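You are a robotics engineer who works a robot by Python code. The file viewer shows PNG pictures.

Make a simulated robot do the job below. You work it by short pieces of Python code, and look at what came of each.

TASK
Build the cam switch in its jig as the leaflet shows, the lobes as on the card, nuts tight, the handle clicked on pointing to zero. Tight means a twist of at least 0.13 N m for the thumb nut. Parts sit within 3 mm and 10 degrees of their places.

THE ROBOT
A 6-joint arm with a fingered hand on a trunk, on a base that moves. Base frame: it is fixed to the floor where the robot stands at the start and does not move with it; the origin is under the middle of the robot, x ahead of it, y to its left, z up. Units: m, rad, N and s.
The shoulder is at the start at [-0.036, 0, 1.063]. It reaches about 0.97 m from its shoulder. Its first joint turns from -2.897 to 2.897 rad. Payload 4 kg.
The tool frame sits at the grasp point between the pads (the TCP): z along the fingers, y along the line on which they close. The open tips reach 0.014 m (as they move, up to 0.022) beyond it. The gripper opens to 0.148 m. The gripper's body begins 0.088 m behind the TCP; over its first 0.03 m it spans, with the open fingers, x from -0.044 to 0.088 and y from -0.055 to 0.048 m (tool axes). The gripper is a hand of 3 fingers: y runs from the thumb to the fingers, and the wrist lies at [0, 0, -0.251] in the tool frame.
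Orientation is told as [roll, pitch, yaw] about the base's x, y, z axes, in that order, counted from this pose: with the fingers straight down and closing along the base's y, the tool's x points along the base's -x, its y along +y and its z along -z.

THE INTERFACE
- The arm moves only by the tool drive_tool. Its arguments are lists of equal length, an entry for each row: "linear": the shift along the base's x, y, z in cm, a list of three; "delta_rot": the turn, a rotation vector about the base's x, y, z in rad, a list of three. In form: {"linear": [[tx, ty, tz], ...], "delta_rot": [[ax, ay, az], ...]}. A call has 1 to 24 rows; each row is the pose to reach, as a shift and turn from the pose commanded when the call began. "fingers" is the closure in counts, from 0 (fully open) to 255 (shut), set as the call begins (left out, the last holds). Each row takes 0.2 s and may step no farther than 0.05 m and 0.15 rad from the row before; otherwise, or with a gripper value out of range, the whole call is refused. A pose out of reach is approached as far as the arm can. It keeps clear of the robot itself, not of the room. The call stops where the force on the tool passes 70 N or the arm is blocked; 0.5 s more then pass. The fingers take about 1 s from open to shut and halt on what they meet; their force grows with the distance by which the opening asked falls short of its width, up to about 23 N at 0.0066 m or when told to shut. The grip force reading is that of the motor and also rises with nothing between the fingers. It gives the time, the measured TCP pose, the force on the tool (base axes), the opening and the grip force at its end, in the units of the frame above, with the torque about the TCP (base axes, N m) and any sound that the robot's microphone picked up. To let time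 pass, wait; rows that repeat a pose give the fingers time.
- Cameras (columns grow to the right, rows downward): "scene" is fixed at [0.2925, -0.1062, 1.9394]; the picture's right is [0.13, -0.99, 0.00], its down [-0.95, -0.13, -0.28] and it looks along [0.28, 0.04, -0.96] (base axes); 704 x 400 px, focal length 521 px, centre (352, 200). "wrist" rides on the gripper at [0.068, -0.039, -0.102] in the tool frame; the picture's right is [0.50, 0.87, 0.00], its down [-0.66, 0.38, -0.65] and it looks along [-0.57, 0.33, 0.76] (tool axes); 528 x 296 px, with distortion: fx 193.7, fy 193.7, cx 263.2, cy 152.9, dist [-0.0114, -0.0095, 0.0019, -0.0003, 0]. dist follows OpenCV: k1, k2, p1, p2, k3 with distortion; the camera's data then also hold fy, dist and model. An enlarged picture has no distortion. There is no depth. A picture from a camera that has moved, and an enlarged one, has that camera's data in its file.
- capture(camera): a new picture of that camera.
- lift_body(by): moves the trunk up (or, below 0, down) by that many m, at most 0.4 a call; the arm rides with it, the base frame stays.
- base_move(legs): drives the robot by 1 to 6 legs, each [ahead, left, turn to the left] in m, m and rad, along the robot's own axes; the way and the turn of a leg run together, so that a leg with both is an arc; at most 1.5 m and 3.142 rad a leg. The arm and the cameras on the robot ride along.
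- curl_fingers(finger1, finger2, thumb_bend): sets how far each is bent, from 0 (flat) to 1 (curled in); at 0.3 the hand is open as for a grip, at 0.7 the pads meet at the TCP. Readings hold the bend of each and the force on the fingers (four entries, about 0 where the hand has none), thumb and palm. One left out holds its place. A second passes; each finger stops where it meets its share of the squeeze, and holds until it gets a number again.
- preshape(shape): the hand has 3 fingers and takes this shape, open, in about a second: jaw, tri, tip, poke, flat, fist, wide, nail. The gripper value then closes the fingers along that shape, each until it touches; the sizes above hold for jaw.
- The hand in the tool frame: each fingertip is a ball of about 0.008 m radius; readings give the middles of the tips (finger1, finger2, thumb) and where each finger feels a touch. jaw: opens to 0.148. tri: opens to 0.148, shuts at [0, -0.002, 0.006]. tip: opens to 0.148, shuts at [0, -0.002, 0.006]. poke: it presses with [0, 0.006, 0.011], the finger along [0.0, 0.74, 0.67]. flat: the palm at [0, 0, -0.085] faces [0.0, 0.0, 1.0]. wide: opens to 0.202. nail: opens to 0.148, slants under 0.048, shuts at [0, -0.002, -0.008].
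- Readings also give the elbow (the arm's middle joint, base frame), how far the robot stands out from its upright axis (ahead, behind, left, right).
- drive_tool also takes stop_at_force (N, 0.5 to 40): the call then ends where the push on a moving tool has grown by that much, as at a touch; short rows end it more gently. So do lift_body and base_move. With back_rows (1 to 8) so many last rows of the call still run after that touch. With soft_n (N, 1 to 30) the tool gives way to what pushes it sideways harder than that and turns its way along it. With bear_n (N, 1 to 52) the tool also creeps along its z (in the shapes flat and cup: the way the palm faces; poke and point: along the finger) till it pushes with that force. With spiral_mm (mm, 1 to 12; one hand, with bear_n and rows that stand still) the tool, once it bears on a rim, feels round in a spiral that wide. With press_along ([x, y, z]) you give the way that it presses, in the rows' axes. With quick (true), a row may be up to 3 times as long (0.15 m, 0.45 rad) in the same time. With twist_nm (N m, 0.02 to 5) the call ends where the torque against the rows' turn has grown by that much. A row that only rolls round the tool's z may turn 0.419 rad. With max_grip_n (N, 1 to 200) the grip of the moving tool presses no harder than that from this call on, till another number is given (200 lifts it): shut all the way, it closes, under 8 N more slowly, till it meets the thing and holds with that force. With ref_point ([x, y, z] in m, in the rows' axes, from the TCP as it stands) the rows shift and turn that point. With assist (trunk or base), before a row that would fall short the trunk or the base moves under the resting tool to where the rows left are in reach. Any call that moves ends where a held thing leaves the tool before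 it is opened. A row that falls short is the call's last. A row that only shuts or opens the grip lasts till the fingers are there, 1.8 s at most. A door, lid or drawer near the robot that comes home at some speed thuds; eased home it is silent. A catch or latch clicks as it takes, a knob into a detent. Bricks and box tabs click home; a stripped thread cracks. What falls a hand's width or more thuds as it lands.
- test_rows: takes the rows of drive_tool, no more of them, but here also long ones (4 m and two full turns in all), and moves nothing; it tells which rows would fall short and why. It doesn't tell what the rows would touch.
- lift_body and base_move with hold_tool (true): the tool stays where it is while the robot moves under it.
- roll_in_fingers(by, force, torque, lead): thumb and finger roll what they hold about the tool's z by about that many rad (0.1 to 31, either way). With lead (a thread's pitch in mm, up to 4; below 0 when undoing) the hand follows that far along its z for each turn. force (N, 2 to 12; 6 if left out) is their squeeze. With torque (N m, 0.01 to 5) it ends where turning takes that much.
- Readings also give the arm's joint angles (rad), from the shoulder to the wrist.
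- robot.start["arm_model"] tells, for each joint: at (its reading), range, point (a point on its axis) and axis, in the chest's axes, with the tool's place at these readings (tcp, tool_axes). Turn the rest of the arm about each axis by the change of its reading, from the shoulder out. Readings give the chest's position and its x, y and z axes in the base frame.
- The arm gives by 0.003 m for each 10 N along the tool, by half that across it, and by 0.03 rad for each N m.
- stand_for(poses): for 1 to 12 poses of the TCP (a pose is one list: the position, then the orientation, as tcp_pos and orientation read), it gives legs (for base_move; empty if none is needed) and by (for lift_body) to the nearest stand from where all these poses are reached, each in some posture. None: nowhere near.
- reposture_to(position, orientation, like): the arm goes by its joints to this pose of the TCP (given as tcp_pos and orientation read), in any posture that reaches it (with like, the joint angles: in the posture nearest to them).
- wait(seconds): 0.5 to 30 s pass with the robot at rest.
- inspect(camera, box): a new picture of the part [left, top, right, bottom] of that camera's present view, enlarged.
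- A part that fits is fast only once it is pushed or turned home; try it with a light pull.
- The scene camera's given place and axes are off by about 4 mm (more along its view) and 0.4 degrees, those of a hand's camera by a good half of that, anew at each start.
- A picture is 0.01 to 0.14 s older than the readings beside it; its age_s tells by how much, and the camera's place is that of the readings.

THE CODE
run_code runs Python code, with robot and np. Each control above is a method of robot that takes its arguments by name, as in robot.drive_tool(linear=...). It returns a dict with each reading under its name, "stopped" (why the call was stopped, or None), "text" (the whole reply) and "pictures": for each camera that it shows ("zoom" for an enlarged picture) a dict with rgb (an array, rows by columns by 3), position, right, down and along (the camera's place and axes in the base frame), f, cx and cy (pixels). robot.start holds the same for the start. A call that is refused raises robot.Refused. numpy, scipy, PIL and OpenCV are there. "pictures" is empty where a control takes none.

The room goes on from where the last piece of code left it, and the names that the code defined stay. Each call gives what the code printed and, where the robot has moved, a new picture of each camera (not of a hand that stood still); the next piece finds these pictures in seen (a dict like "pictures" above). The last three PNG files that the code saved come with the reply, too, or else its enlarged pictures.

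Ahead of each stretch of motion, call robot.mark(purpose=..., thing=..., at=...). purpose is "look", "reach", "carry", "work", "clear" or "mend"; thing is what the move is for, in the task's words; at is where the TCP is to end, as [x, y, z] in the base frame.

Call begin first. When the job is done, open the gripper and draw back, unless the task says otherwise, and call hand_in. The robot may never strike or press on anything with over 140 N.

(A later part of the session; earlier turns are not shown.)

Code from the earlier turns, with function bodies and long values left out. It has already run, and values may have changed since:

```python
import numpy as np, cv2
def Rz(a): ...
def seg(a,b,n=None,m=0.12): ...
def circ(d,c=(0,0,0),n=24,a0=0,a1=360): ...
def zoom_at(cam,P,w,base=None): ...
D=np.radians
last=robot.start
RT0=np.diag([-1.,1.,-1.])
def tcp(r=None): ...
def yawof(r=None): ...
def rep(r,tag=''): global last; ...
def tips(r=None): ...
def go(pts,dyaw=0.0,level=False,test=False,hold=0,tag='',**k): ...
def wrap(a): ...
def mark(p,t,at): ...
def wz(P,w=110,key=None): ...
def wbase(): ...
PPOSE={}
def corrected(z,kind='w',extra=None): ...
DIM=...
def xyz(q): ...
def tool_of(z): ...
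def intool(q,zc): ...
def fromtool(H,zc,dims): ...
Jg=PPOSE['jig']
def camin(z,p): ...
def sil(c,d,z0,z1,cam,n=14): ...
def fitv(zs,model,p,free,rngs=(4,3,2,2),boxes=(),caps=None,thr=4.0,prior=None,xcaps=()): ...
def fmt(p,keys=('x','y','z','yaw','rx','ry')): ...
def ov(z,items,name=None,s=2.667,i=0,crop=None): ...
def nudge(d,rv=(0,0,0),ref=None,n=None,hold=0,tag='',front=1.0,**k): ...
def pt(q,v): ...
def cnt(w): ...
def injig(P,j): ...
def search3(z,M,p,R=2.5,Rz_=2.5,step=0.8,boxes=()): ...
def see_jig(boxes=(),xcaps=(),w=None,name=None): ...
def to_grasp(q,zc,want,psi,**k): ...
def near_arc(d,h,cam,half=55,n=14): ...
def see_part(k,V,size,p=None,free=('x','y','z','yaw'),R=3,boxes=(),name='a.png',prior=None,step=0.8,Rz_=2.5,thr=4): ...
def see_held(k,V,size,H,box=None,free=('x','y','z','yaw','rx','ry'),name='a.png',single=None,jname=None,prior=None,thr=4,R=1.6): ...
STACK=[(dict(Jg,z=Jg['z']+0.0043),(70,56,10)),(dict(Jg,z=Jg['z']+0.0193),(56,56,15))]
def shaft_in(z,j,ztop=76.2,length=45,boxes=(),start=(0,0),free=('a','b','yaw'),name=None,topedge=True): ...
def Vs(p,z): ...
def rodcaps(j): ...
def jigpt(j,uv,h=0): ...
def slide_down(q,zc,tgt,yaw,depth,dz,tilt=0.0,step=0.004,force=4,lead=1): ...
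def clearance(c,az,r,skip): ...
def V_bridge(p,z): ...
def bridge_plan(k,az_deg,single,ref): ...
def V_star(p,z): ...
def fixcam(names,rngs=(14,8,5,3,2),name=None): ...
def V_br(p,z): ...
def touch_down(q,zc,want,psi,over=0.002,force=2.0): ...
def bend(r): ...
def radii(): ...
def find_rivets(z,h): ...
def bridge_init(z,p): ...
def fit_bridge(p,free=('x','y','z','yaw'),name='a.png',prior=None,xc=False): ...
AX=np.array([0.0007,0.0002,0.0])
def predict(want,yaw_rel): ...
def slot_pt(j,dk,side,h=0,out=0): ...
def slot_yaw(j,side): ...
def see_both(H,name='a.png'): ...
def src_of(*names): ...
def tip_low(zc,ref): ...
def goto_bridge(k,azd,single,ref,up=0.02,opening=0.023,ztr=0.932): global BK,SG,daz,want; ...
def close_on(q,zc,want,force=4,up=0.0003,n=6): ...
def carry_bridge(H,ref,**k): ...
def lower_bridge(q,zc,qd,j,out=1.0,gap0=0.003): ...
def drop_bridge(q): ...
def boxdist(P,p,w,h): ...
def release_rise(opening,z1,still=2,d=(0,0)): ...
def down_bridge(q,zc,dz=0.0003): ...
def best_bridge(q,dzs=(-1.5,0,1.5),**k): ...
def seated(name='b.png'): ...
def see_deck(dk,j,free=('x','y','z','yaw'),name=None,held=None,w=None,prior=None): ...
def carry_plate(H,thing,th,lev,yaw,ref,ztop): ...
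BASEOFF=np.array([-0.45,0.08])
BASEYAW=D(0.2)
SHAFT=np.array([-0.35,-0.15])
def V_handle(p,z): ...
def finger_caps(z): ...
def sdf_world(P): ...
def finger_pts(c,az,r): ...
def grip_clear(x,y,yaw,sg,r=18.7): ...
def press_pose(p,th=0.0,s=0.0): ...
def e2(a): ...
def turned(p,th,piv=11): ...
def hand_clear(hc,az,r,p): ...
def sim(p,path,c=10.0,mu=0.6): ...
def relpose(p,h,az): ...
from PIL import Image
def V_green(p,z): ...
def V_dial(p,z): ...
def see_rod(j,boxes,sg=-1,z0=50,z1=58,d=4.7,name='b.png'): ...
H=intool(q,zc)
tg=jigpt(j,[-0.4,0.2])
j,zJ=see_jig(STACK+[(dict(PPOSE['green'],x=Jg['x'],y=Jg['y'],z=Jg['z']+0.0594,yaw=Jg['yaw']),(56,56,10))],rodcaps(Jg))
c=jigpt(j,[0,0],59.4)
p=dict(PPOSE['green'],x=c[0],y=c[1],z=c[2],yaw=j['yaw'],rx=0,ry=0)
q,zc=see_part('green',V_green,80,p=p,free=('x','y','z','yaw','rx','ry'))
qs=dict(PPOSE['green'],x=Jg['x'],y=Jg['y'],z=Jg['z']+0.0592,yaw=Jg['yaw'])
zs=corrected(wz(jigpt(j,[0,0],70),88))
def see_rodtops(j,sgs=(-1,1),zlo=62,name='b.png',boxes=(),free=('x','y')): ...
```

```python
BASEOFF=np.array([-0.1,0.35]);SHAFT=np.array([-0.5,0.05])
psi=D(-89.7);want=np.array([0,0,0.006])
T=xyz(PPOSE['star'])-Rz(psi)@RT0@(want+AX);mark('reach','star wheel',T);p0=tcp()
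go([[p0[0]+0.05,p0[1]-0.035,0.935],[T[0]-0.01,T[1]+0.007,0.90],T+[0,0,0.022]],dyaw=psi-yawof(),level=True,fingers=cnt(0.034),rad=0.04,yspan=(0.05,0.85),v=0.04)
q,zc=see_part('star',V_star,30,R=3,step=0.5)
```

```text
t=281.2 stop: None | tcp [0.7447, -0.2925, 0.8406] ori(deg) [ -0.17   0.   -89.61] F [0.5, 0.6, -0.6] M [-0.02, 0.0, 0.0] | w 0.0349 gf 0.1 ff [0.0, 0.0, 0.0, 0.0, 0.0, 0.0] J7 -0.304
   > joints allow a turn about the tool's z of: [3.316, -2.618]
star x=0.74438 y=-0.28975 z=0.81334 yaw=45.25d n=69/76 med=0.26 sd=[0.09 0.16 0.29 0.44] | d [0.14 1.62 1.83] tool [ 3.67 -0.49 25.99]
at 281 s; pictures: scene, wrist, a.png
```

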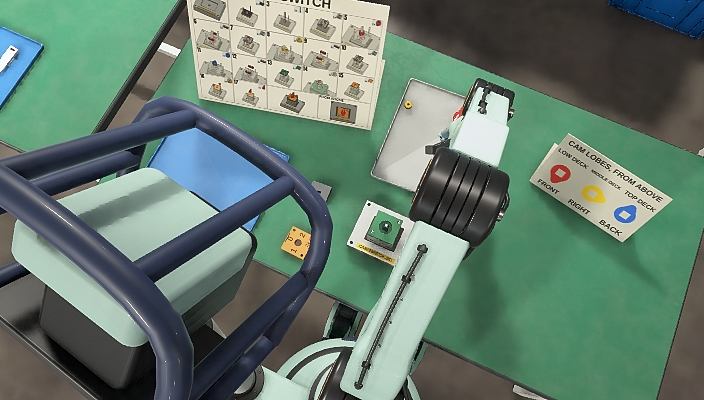

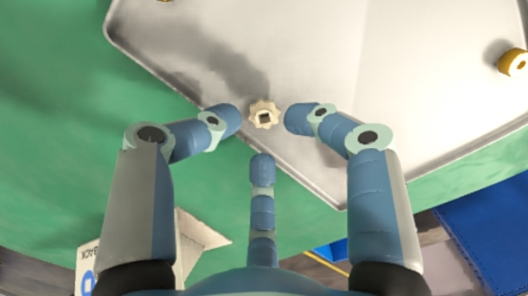

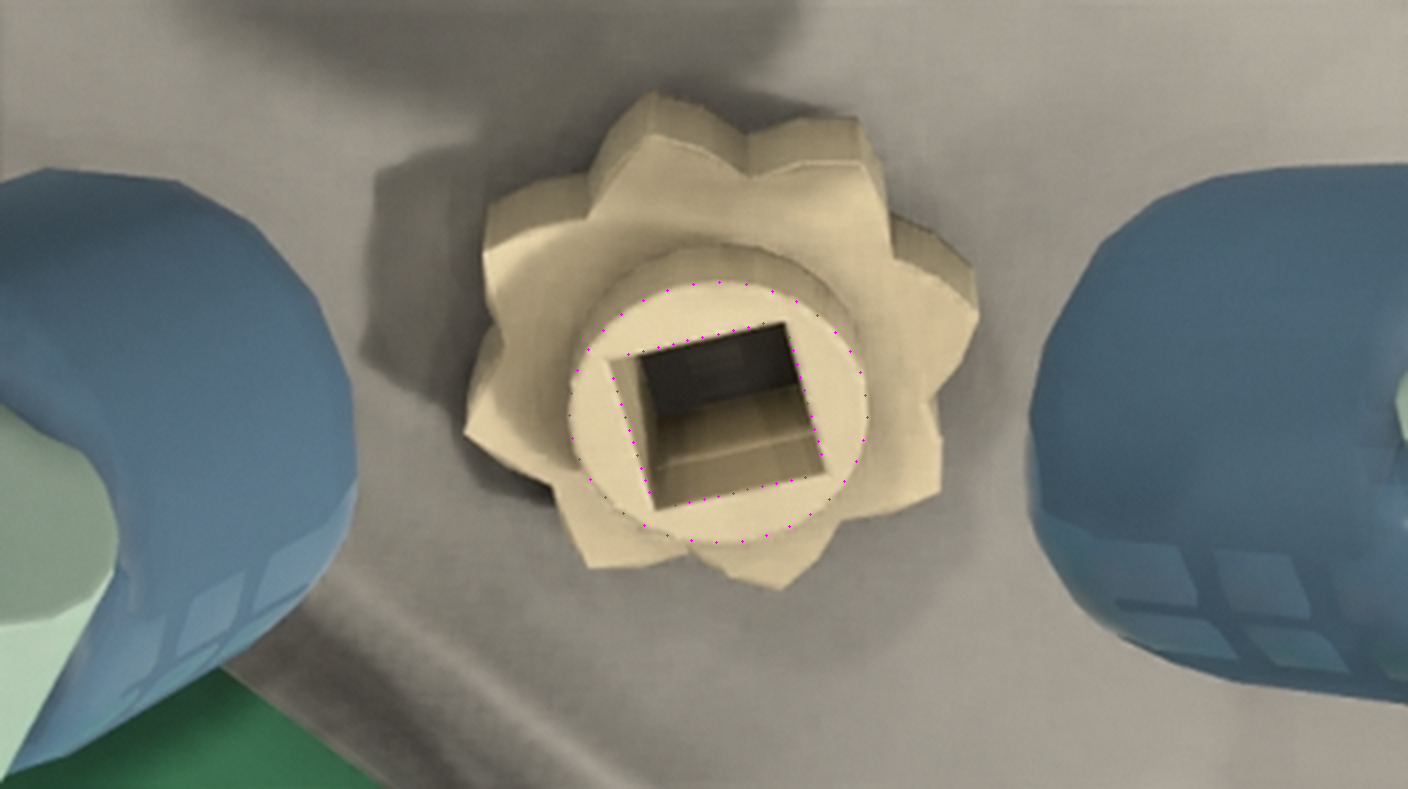

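```python
def teeth(p,h,sel=None):
    o=[]
    for k in range(8):
        for sg in(1,-1):
            a=D(45*k);pts=[(p['rt'],a),(p['rm'],a+sg*D(11.25)),(p['rv'],a+sg*D(22.5))]
            P=[(r*np.cos(t),r*np.sin(t),h) for r,t in pts]
            if sel is None or sel(a+sg*D(11)): o+=[seg(P[0],P[1],3,0.2),seg(P[1],P[2],3,0.2)]
    return o
def V_star2(p,z):
    cam=camin(z,p);ac=np.arctan2(cam[1],cam[0])
    o=[V_star(p,z)]+teeth(p,-p['h1'],lambda a:abs(wrap(a-ac))<D(125))
    if p.get('low',1): o+=teeth(p,-p['h2'],lambda a:abs(wrap(a-ac))<D(50))+[near_arc(14.2,-p['h1'],cam,50,14)]
    return np.vstack(o)
p=dict(q,rt=13.0,rm=11.9,rv=10.2,h1=4.0,h2=9.0)
p=fitv(zc,V_star2,p,('x','y','z','yaw','rt','rm','rv','h1','h2'),rngs=(10,6,4,3,2),thr=3);print(fmt(p,('x','y','z','yaw','rt','rm','rv','h1','h2')),intool(p,zc)[0]*1000)
ov(zc,[(V_star2,p)],'a.png')
```

```text
x=0.74442 y=-0.28984 z=0.81318 yaw=45.34d rt=13.01 rm=11.81 rv=10.42 h1=4.06 h2=8.52 n=166/186 med=0.31 sd=[0.09 0.15 0.28 0.12 0.05 0.05 0.05 0.06 0.09] [ 3.5742 -0.4529 26.1479]
at 281 s; pictures: a.png
```

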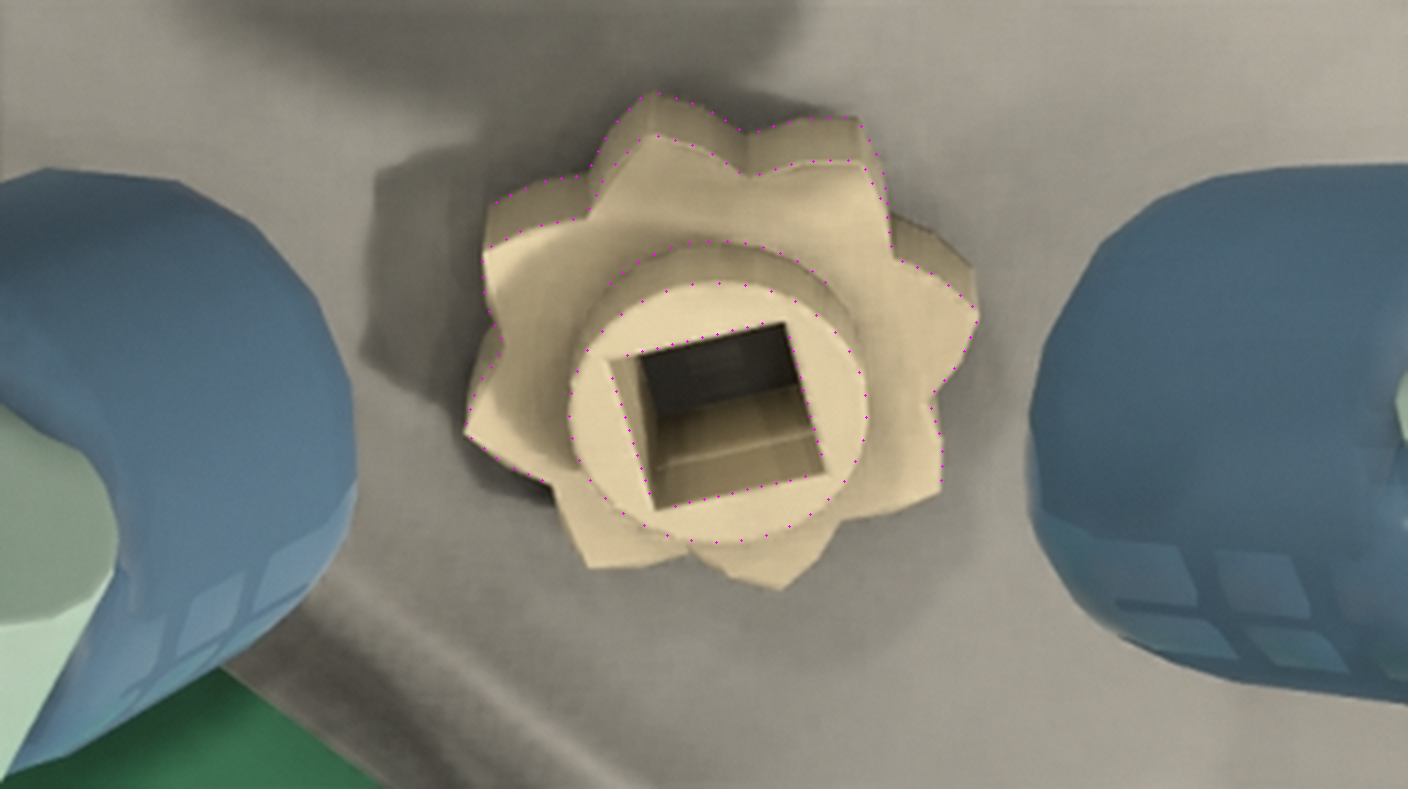

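```python
STAR={k:v for k,v in p.items() if k[0]!='_'};DIM['star']=dict(D=14.2,h=8.6,rt=13.0,rm=11.8,rv=10.4,h1=4.05,h2=8.5)
r=rep(robot.preshape(shape='nail'),'nail');print(tips(),radii())
to_grasp(STAR,zc,np.array([0,0,0.019]),yawof(),n=5,front=0.6,fingers=cnt(0.036),stop_at_force=3);print(tips(),radii())
print(last['text'])
q,zc=see_part('star',V_star2,30,p=STAR,R=3,step=0.5)
z=wz(xyz(q),220);Image.fromarray(z['rgb']).resize((1408,790),Image.LANCZOS).save('b.png')
```

```text
nail t=282.1 stop: None | tcp [0.7445, -0.2924, 0.8411] ori(deg) [ -0.06   0.   -89.61] F [0.7, 0.4, 0.2] M [-0.03, -0.01, 0.01] | w 0.1358 gf 0.0 ff [0.1, 0.1, 0.1, 0.1, 0.0, 0.0] J7 -0.302
[[ 68.2  39.1   7.2]
 [-66.7  39.5   7.1]
 [  0.9 -79.5   6.2]] [78.6 77.5 79.5]
nudge mm [-0.75  2.89 -7.14] deg [ 0.    0.   -0.01]
 t=283.7 stop: None | tcp [0.7434, -0.2895, 0.835] ori(deg) [ -0.17   0.   -89.61] F [-0.1, 0.0, 0.0] M [0.02, 0.0, 0.01] | w 0.0659 gf 0.0 ff [0.1, 0.0, 0.1, 0.1, 0.0, 0.1] J7 -0.295
   > joints allow a turn about the tool's z of: [3.316, -2.618]
[[ 29.8  17.1  -4.2]
 [-28.9  16.8  -4.8]
 [ -0.2 -47.8   6.3]] [34.4 33.4 47.8]
clock: 283.7
tcp_pos: [0.7434, -0.2895, 0.835]
orientation: [-0.003, 0.0, -1.564]
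contact_force: [-0.1, 0.0, 0.0]
moment: [0.02, 0.0, 0.01]
grip_width: 0.0659
grip_force: 0.0
shape: nail
bend: [0.58, 0.59, 0.49]
finger forces: [0.1, 0.0, 0.1, 0.1, 0.0, 0.1]
fingertips: [[0.0298, 0.0171, -0.0042], [-0.0289, 0.0168, -0.0048], [-0.0002, -0.0478, 0.0063]]
joint angles: [-0.014, 0.571, 0.0, 1.655, -0.003, 0.744, -0.295]
elbow: [0.4922, -0.2146, 1.3147]
joints allow a turn about the tool's z of: [3.316, -2.618]
trunk travel left (down, up): [-0.215, 0.101]
robot x, y, heading: [0.2581, -0.1416, -0.305]
stands out: [0.572, 0.305, 0.347, 0.26]
chest position: [0.1945, -0.1244, 1.0688]
chest axes: [[0.9396, -0.2954, -0.1729], [0.3, 0.954, 0.0], [0.1649, -0.0519, 0.9849]]
star x=0.74418 y=-0.28844 z=0.81316 yaw=45.26d n=166/184 med=0.31 sd=[0.04 0.07 0.13 0.11] | d [-0.25  1.41 -0.02] tool [-0.21 -0.03 19.57]
at 284 s; pictures: scene, wrist, a.png, b.png
```

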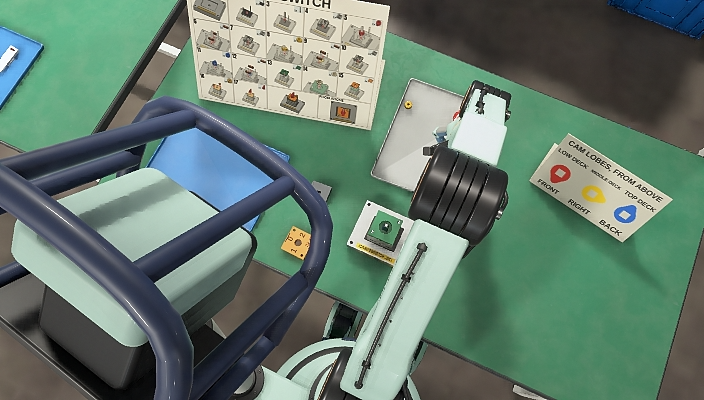

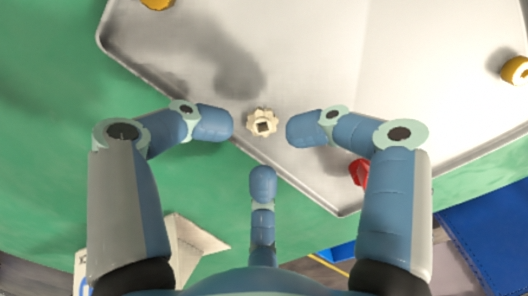

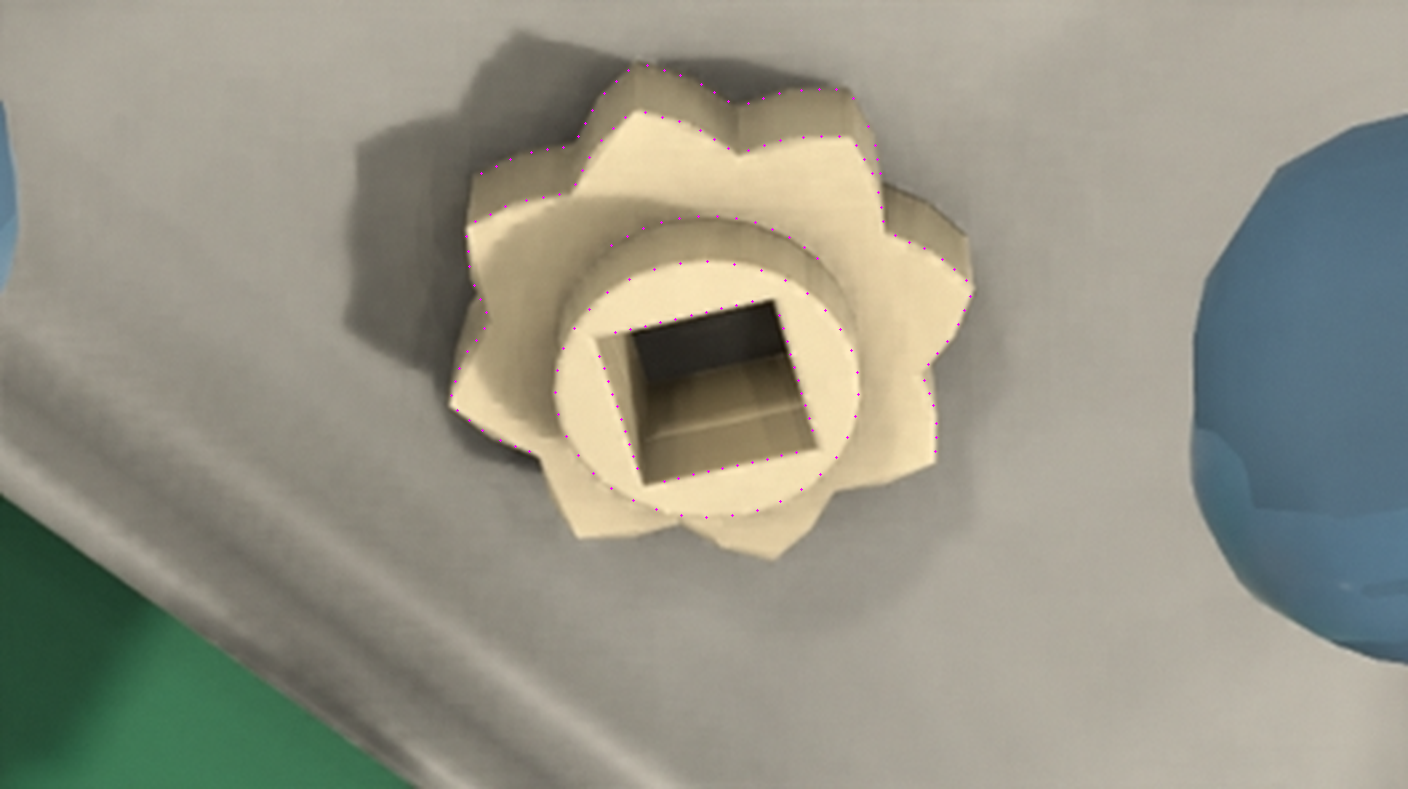

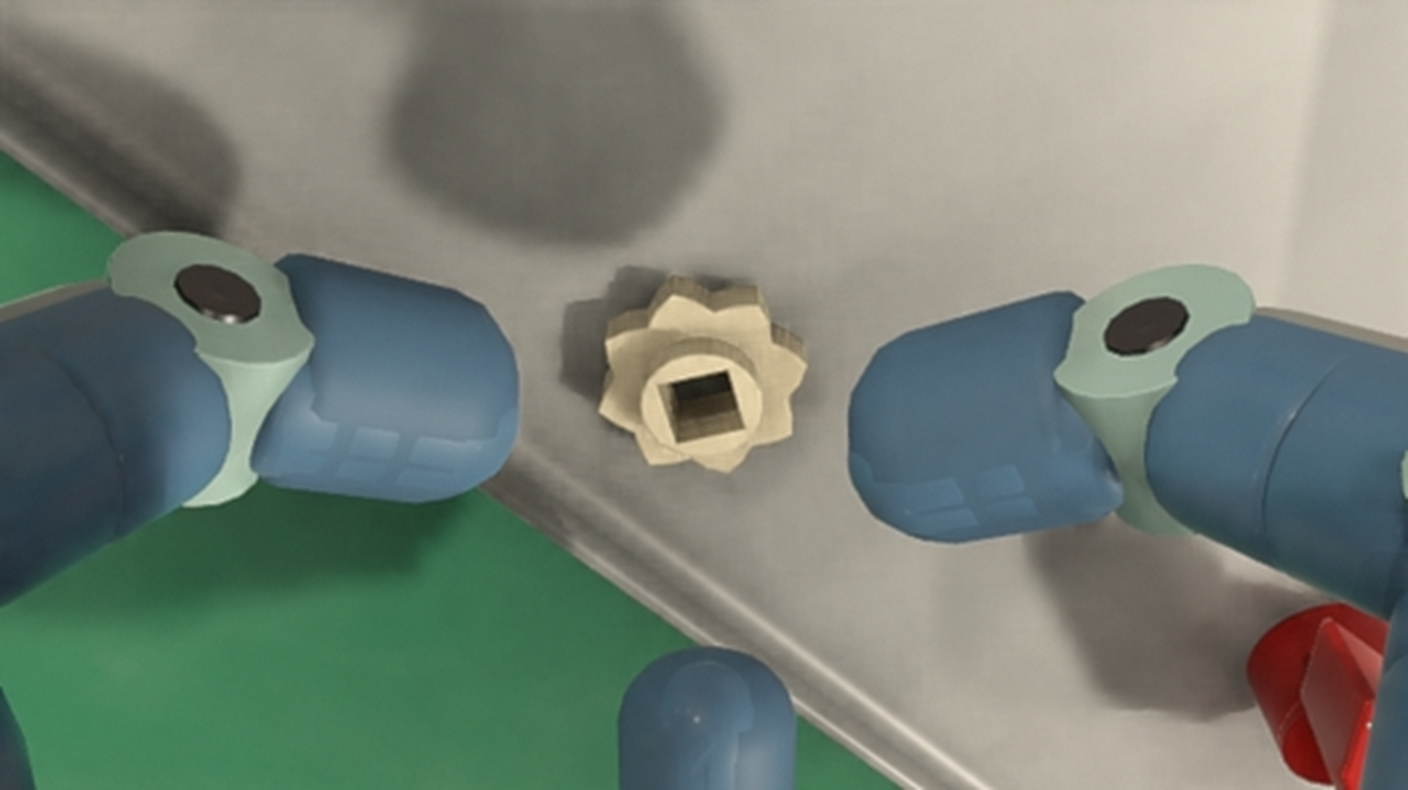

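```python
r=rep(robot.wait(seconds=0.5),'wait');print(tips(),radii());print(last['bend'],last['grip_width'])
z=wz(xyz(q),220);Image.fromarray(z['rgb']).resize((1408,790),Image.LANCZOS).save('b.png')
zs=zoom_at('scene',xyz(q)+[0,0,0.01],70);Image.fromarray(zs['rgb']).resize((1408,800),Image.LANCZOS).save('c.png')
```

```text
wait t=284.9 stop: None | tcp [0.7434, -0.2896, 0.835] ori(deg) [ -0.06   0.   -89.61] F [0.3, 0.5, -0.1] M [0.0, 0.01, -0.01] | w 0.0351 gf 0.2 ff [0.1, 0.1, 0.0, 0.1, 0.0, 0.1] J7 -0.295
   > mean force: [-0.41, -0.08, 0.09]
[[ 22.5  12.9  -8.2]
 [-22.5  12.4  -7.9]
 [  0.3 -25.9  -8. ]] [25.9 25.7 25.9]
[0.65, 0.65, 0.54] 0.0351
at 285 s; pictures: scene, wrist, b.png, c.png
```

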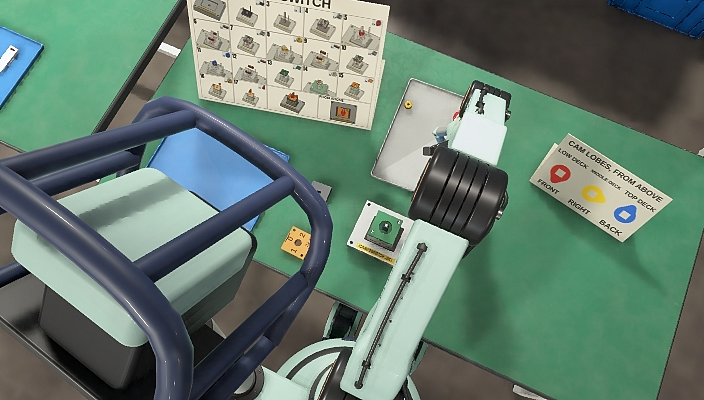

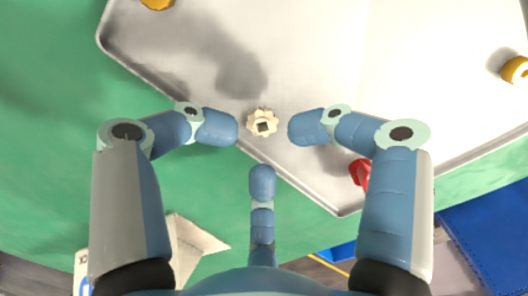

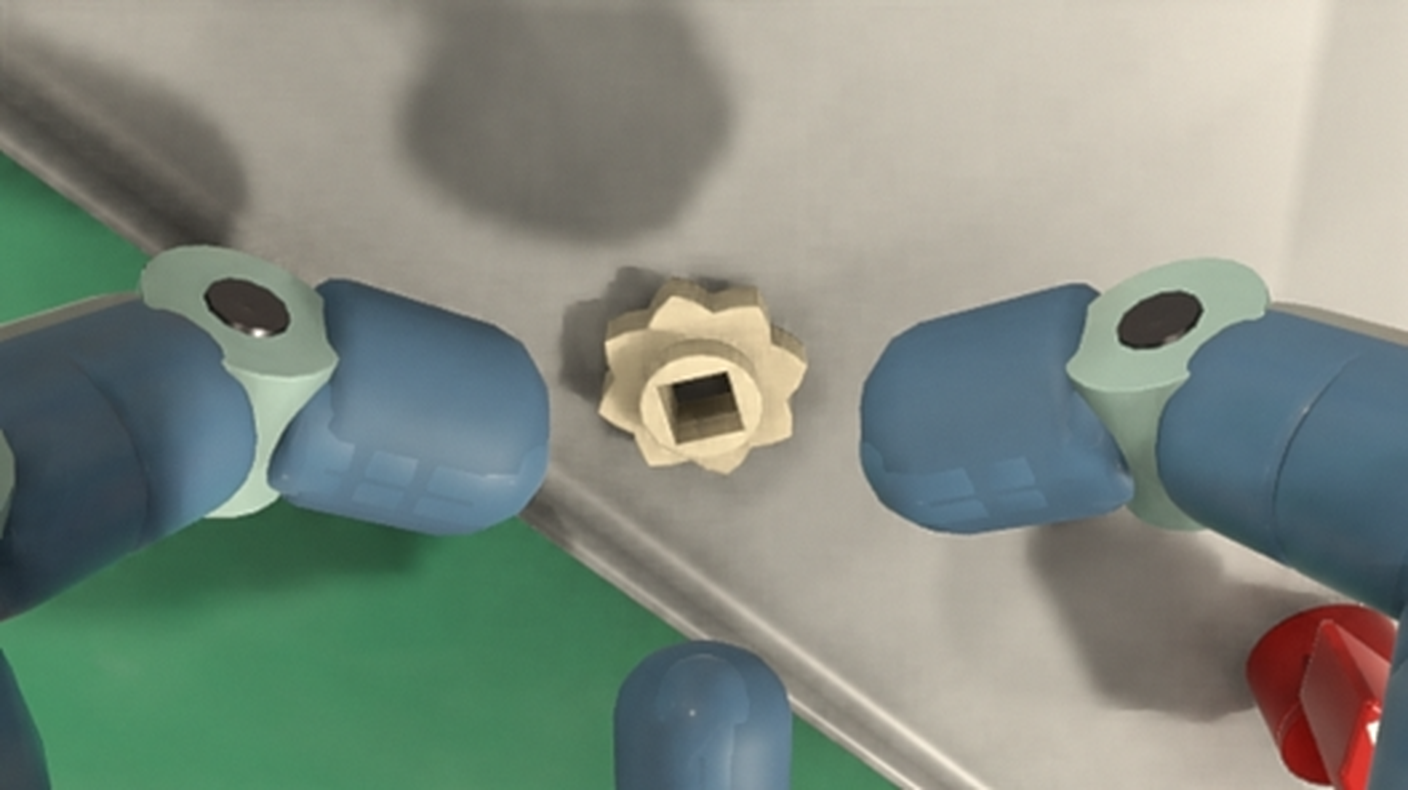

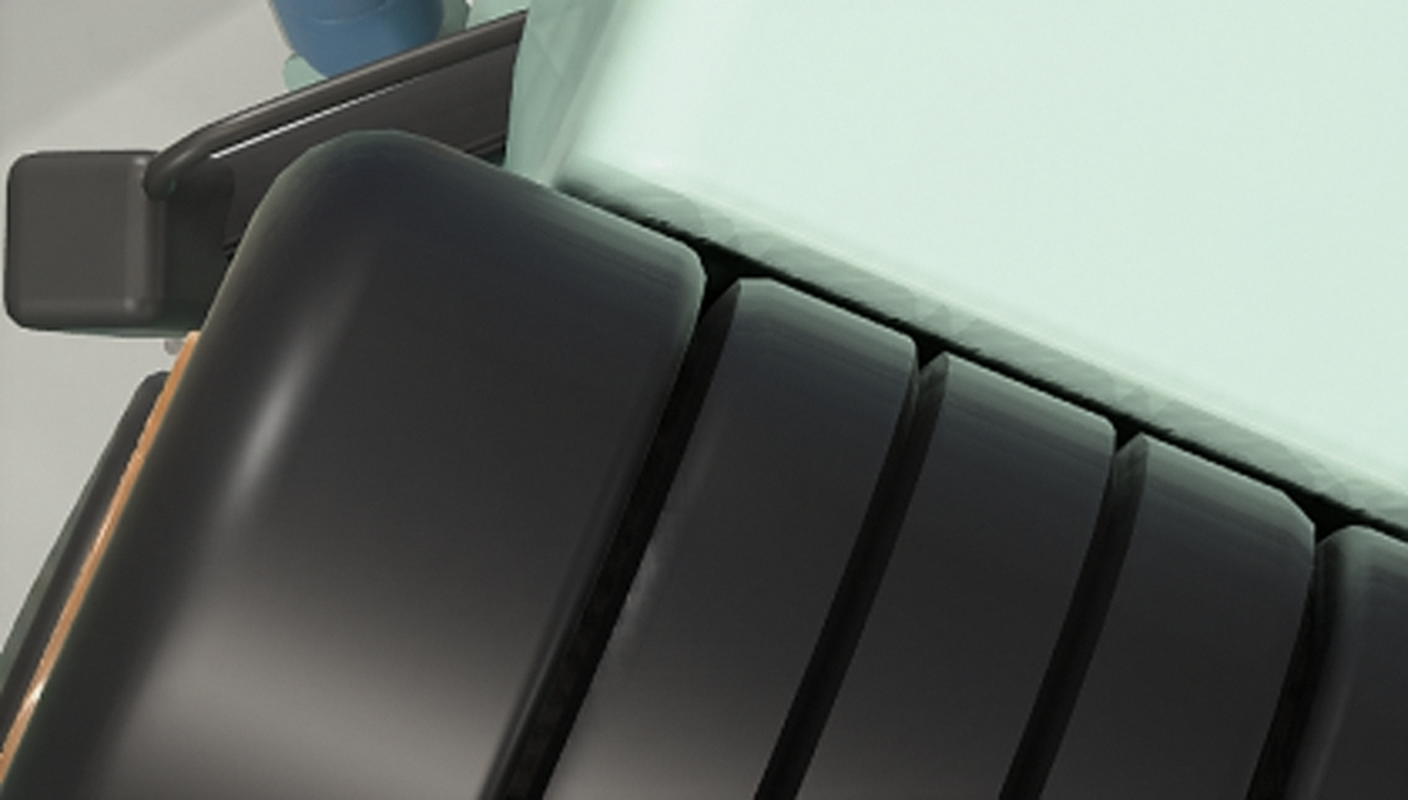

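```python
to_grasp(q,zc,np.array([0,0,-0.0052]),D(-82.2),n=6,front=0.4,fingers=cnt(0.033),stop_at_force=2.5);print(tips(),radii())
b=corrected(wbase());Rt,Ot=tool_of(b);P=Ot+Rt@(np.array([0,0,-0.0052])+AX)
q,zc=see_part('star',V_star2,30,p=dict(q,x=P[0],y=P[1],z=P[2]),R=2.5,step=0.5)
z=wz(xyz(q),220);Image.fromarray(z['rgb']).resize((1408,790),Image.LANCZOS).save('b.png')
```

```text
nudge mm [ -0.12  -0.9  -24.77] deg [0.   0.   7.38]
 t=286.6 stop: None | tcp [0.7439, -0.2884, 0.807] ori(deg) [ -0.11   0.   -82.62] F [-0.5, 0.3, -0.3] M [0.01, 0.0, -0.01] | w 0.0338 gf 0.1 ff [0.0, 0.0, 0.0, 0.1, 0.0, 0.0] J7 -0.421
   > joints allow a turn about the tool's z of: [3.316, -2.443]
[[ 21.6  11.4  -8.7]
 [-21.6  12.1  -7.9]
 [ -0.3 -24.5  -7.3]] [24.4 24.8 24.5]
star x=0.74333 y=-0.29009 z=0.81346 yaw=45.27d n=154/180 med=0.39 sd=[0.05 0.06 0.11 0.11] | d [0.42 0.02 1.14] tool [ 0.67  0.61 -6.34]
at 287 s; pictures: scene, wrist, a.png, b.png
```

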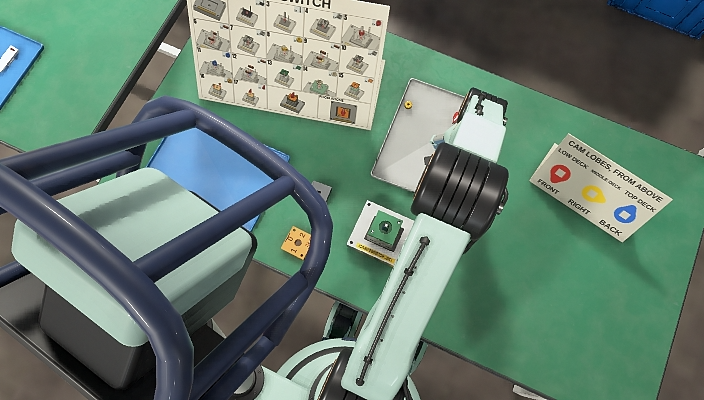

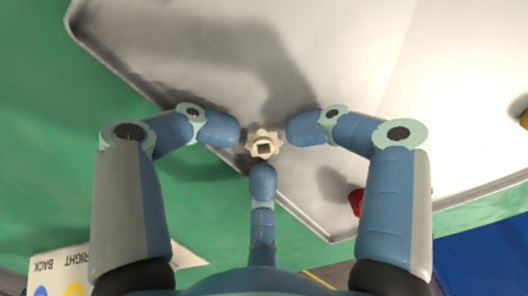

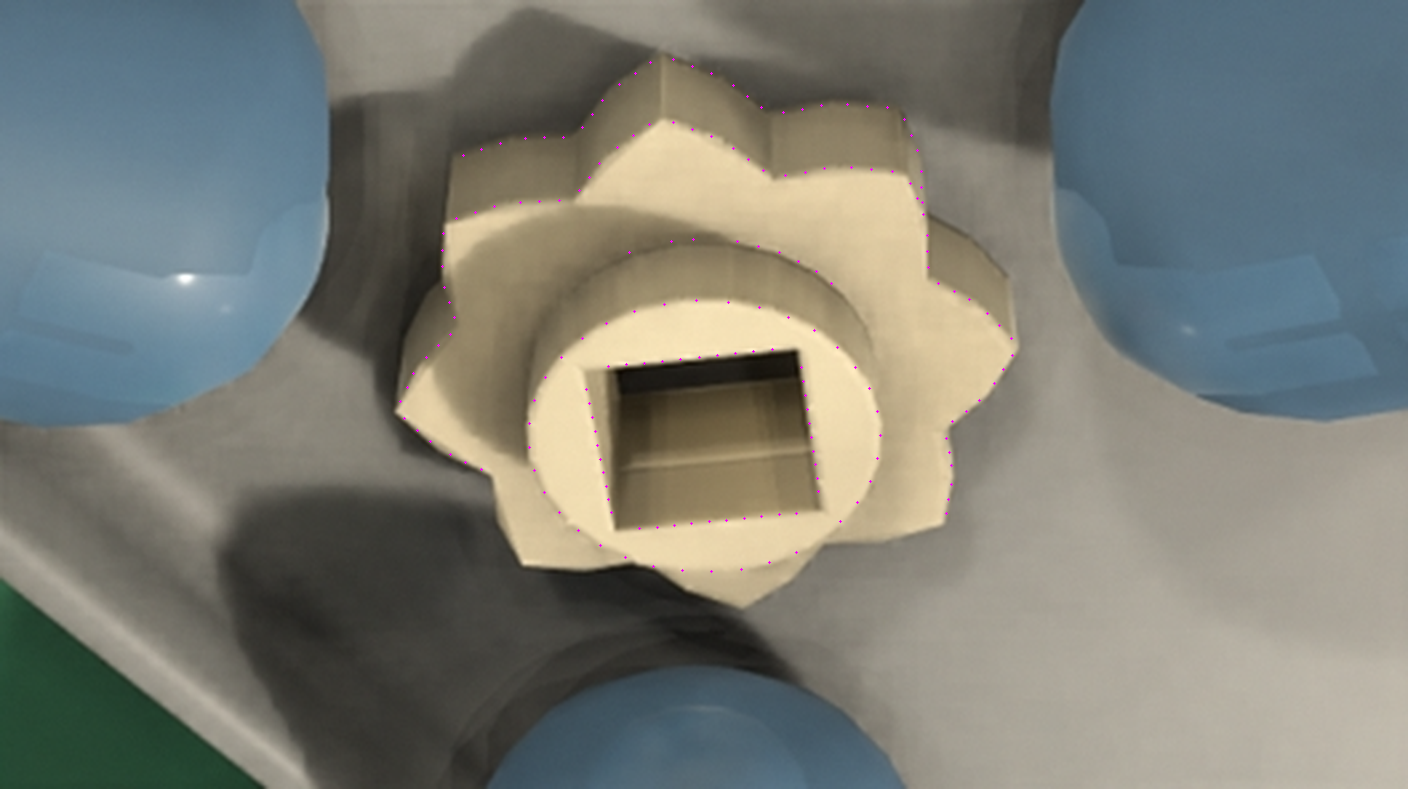

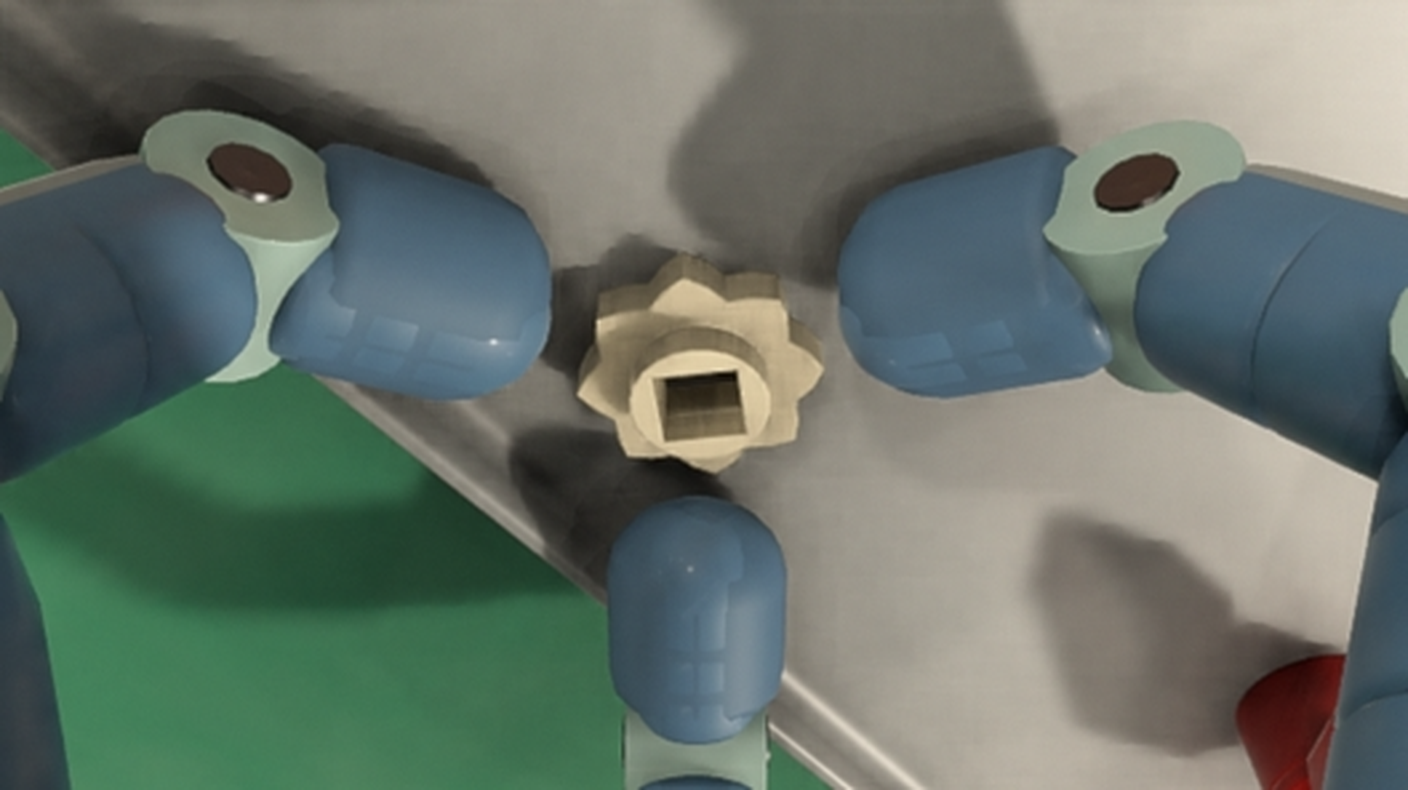

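```python
rep(robot.drive_tool(linear=[[0,0,0]]*3,delta_rot=[[0,0,0]]*3,bear_n=3),'bear');print(tips(),radii())
if last['contact_force'][2]>1.5:
    rep(robot.drive_tool(linear=[[0,0,0]]*5,delta_rot=[[0,0,0]]*5,bear_n=3,fingers=255,max_grip_n=5),'shut');print(tips(),radii())
H=intool(q,zc)
b=corrected(wbase());Rt,Ot=tool_of(b);P=Ot+Rt@(np.array([0,0,-0.0075])+AX)
q,zc=see_part('star',V_star2,30,p=dict(q,x=P[0],y=P[1],z=P[2],low=0),R=2.5,step=0.5)
z=wz(xyz(q),220);Image.fromarray(z['rgb']).resize((1408,790),Image.LANCZOS).save('b.png')
```

```text
bear t=287.6 stop: None | tcp [0.7426, -0.2902, 0.8054] ori(deg) [  0.    -0.06 -82.62] F [0.4, 0.5, 1.7] M [-0.08, -0.05, 0.01] | w 0.0334 gf 0.0 ff [0.0, 2.2, 0.0, 0.1, 0.0, 0.0] J7 -0.419
   > mean force: [-0.29, 0.35, 1.3]
   > touch: [-, [-0.0363, 0.0174, -0.0057], -]
   > joints allow a turn about the tool's z of: [3.316, -2.443]
[[ 21.6  11.4  -8.7]
 [-20.5  11.7  -8.9]
 [ -0.3 -24.5  -7.3]] [24.4 23.6 24.5]
shut t=289.6 stop: None | tcp [0.7425, -0.2901, 0.8057] ori(deg) [ -0.11   0.   -82.62] F [-0.3, -0.6, 4.4] M [-0.04, 0.03, 0.03] | w 0.0199 gf 5.8 ff [3.6, 4.2, 0.1, 0.1, 4.8, 0.0] J7 -0.419
   > mean force: [0.08, 0.11, 3.12]
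   > touch: [[0.0089, 0.0044, -0.0022], [-0.0113, 0.0063, -0.0021], [-0.0006, -0.0137, -0.002]]
   > joints allow a turn about the tool's z of: [3.316, -2.443]
[[ 14.5   8.   -7.7]
 [-15.    8.8  -8.6]
 [ -0.1 -19.7  -9. ]] [16.6 17.4 19.7]
star x=0.74167 y=-0.29059 z=0.81448 yaw=44.77d n=87/102 med=0.35 sd=[0.07 0.09 0.14 0.19] | d [-1.88 -0.97  0.2 ] tool [-0.02 -1.79 -7.7 ]
at 290 s; pictures: scene, wrist, a.png, b.png
```

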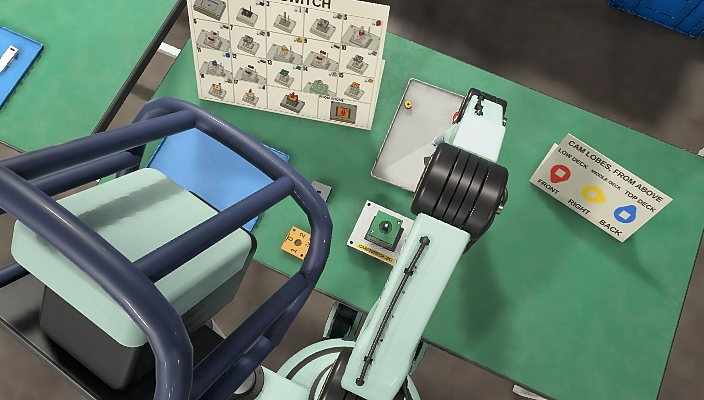

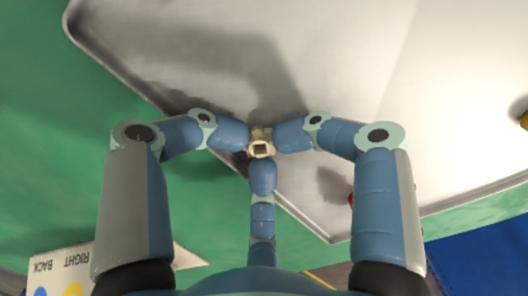

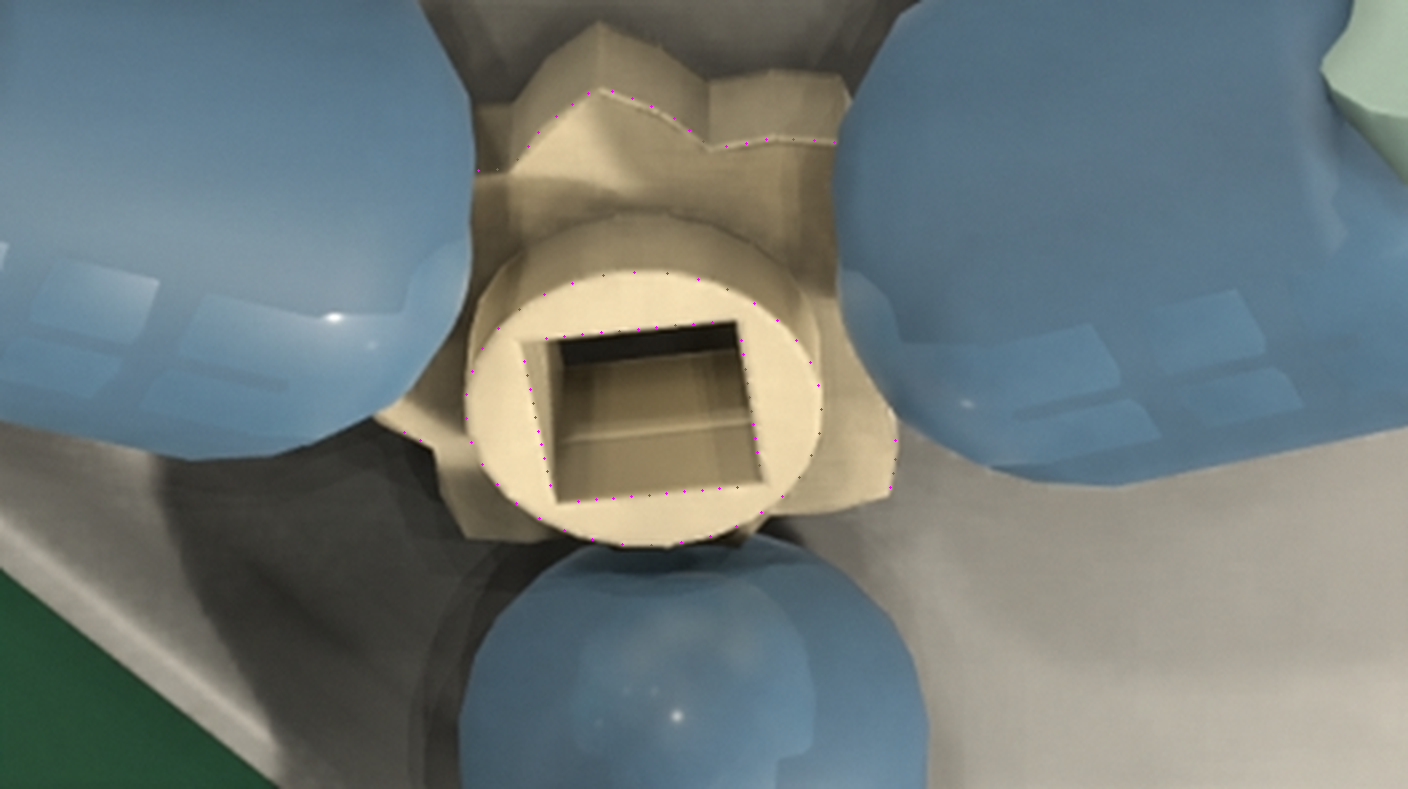

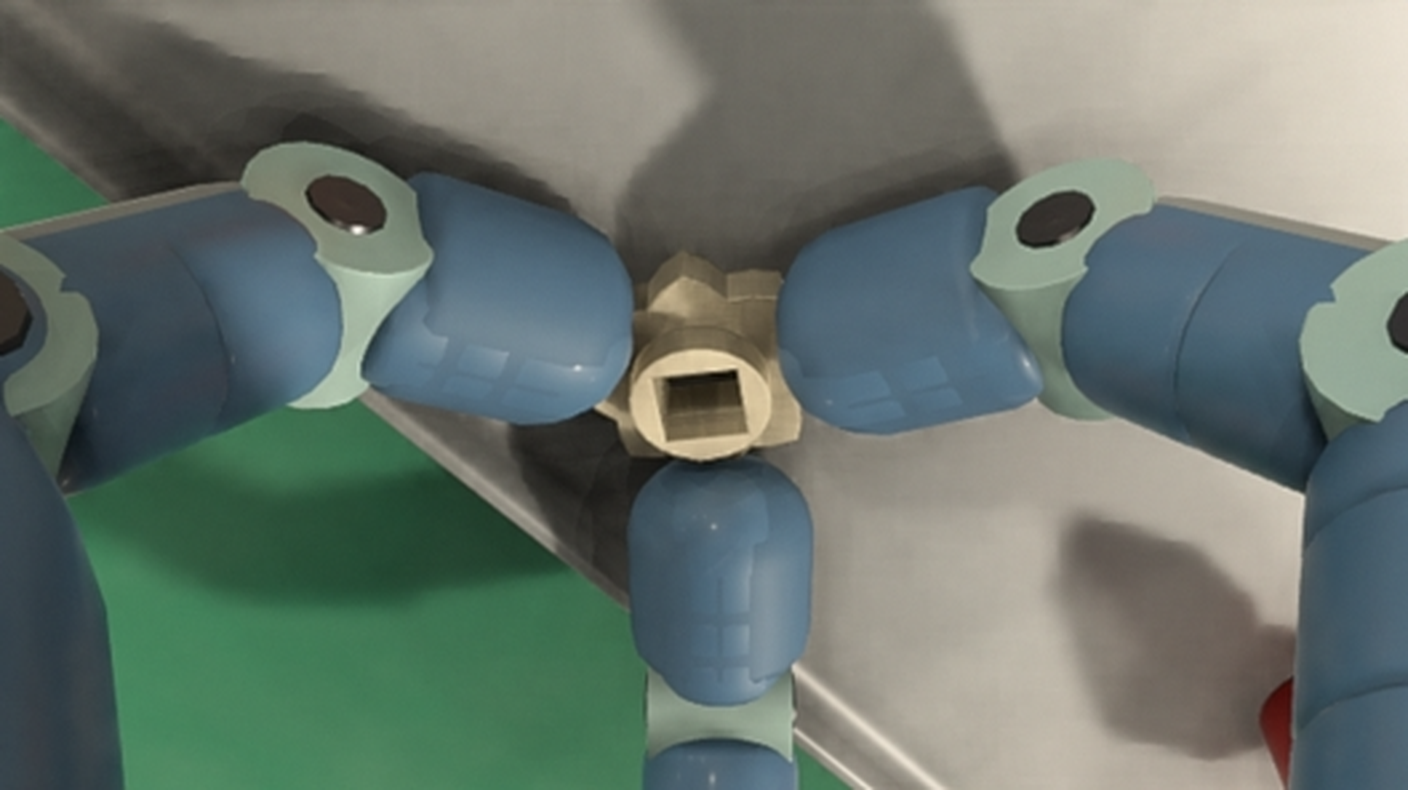

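```python
H=intool(q,zc)
mark('carry','star wheel',jigpt(Jg,SHAFT,70))
nudge([0,0,0.012],n=2,max_grip_n=5);print(tips(),radii())
def see_star(H,free=('x','y','z','yaw','rx','ry'),name='a.png',prior=None,R=1.2,xc=False):
    b=corrected(wbase());p=fromtool(H,b,dict(DIM['star'],low=1));zc=corrected(wz(pt(p,(0,0,-3)),88))
    p=search3(zc,V_star2(p,zc),p,R=R,Rz_=0.6,step=0.3)
    q=fitv(zc,V_star2,p,free,rngs=(5,4,3,2),thr=3,prior=prior);print('star',fmt(q),'tool',np.round(intool(q,zc)[0]*1000,2))
    ov(zc,[(V_star2,q)],name);return q,zc
q,zc=see_star(H)
```

```text
nudge mm [ 0.  0. 12.] deg [0. 0. 0.]
 t=290.6 stop: None | tcp [0.7427, -0.2898, 0.8163] ori(deg) [ -0.11   0.   -82.62] F [0.3, 0.2, 0.2] M [0.0, -0.01, 0.0] | w 0.02 gf 3.2 ff [2.1, 1.5, 0.0, 0.1, 1.9, 0.1] J7 -0.419
   > touch: [[0.0098, 0.0058, -0.0007], [-0.0114, 0.0059, -0.0022], [-0.0006, -0.0126, -0.0024]]
   > joints allow a turn about the tool's z of: [3.316, -2.443]
[[ 14.2   7.1  -8.1]
 [-16.8   9.2  -8.4]
 [ -0.1 -19.7  -9. ]] [15.8 19.1 19.7]
Traceback (most recent call last):
  File "code200", line 9, in <module>
    q,zc=see_star(H)
         ~~~~~~~~^^^
  File "code200", line 7, in see_star
    q=fitv(zc,V_star2,p,free,rngs=(5,4,3,2),thr=3,prior=prior);print('star',fmt(q),'tool',np.round(intool(q,zc)[0]*1000,2))
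ValueError: operands could not be broadcast together with shapes (180,2) (186,2)
at 291 s; pictures: scene, wrist, 841_zoom.png
```

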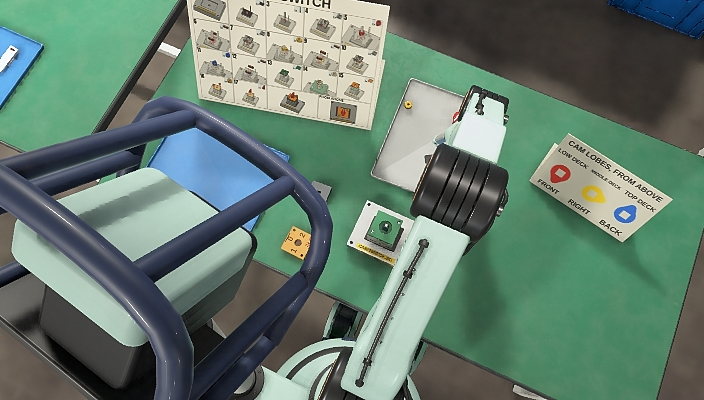

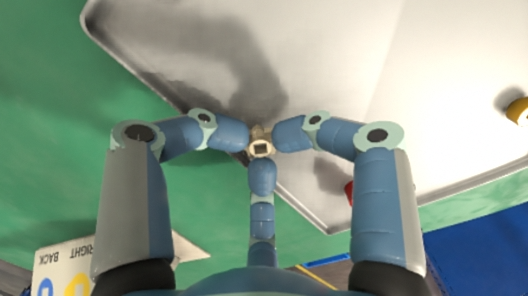

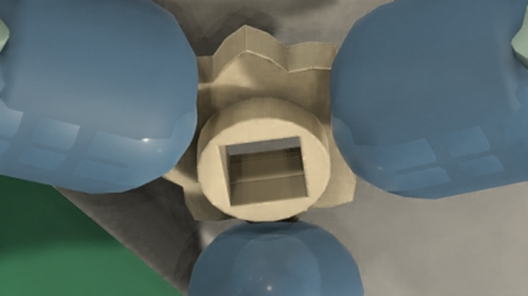

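```python
def V_star2(p,z):
    ac=p['ac'] if 'ac' in p else np.arctan2(*camin(z,p)[[1,0]])
    cam=np.array([np.cos(ac),np.sin(ac),1])*100
    o=[V_star(p,z)]+teeth(p,-p['h1'],lambda a:abs(wrap(a-ac))<D(125))
    if p.get('low',1): o+=teeth(p,-p['h2'],lambda a:abs(wrap(a-ac))<D(50))+[near_arc(14.2,-p['h1'],cam,50,14)]
    return np.vstack(o)
def see_star(H,free=('x','y','z','yaw','rx','ry'),name='a.png',prior=None,R=1.2,xc=False):
    b=corrected(wbase());p=fromtool(H,b,dict(DIM['star'],low=1));zc=corrected(wz(pt(p,(0,0,-3)),88));p['ac']=np.arctan2(*camin(zc,p)[[1,0]])
    p=search3(zc,V_star2(p,zc),p,R=R,Rz_=0.6,step=0.3)
    q=fitv(zc,V_star2,p,free,rngs=(5,4,3,2),thr=3,prior=prior);print('star',fmt(q),'tool',np.round(intool(q,zc)[0]*1000,2))
    ov(zc,[(V_star2,q)],name);return q,zc
q,zc=see_star(H)
```

```text
star x=0.74061 y=-0.29099 z=0.82368 yaw=43.77d rx=-1.60d ry=2.70d n=94/123 med=0.38 sd=[0.09 0.13 0.19 0.22 0.25 0.34] tool [ 0.27 -1.57 -7.41]
at 291 s; pictures: a.png
```

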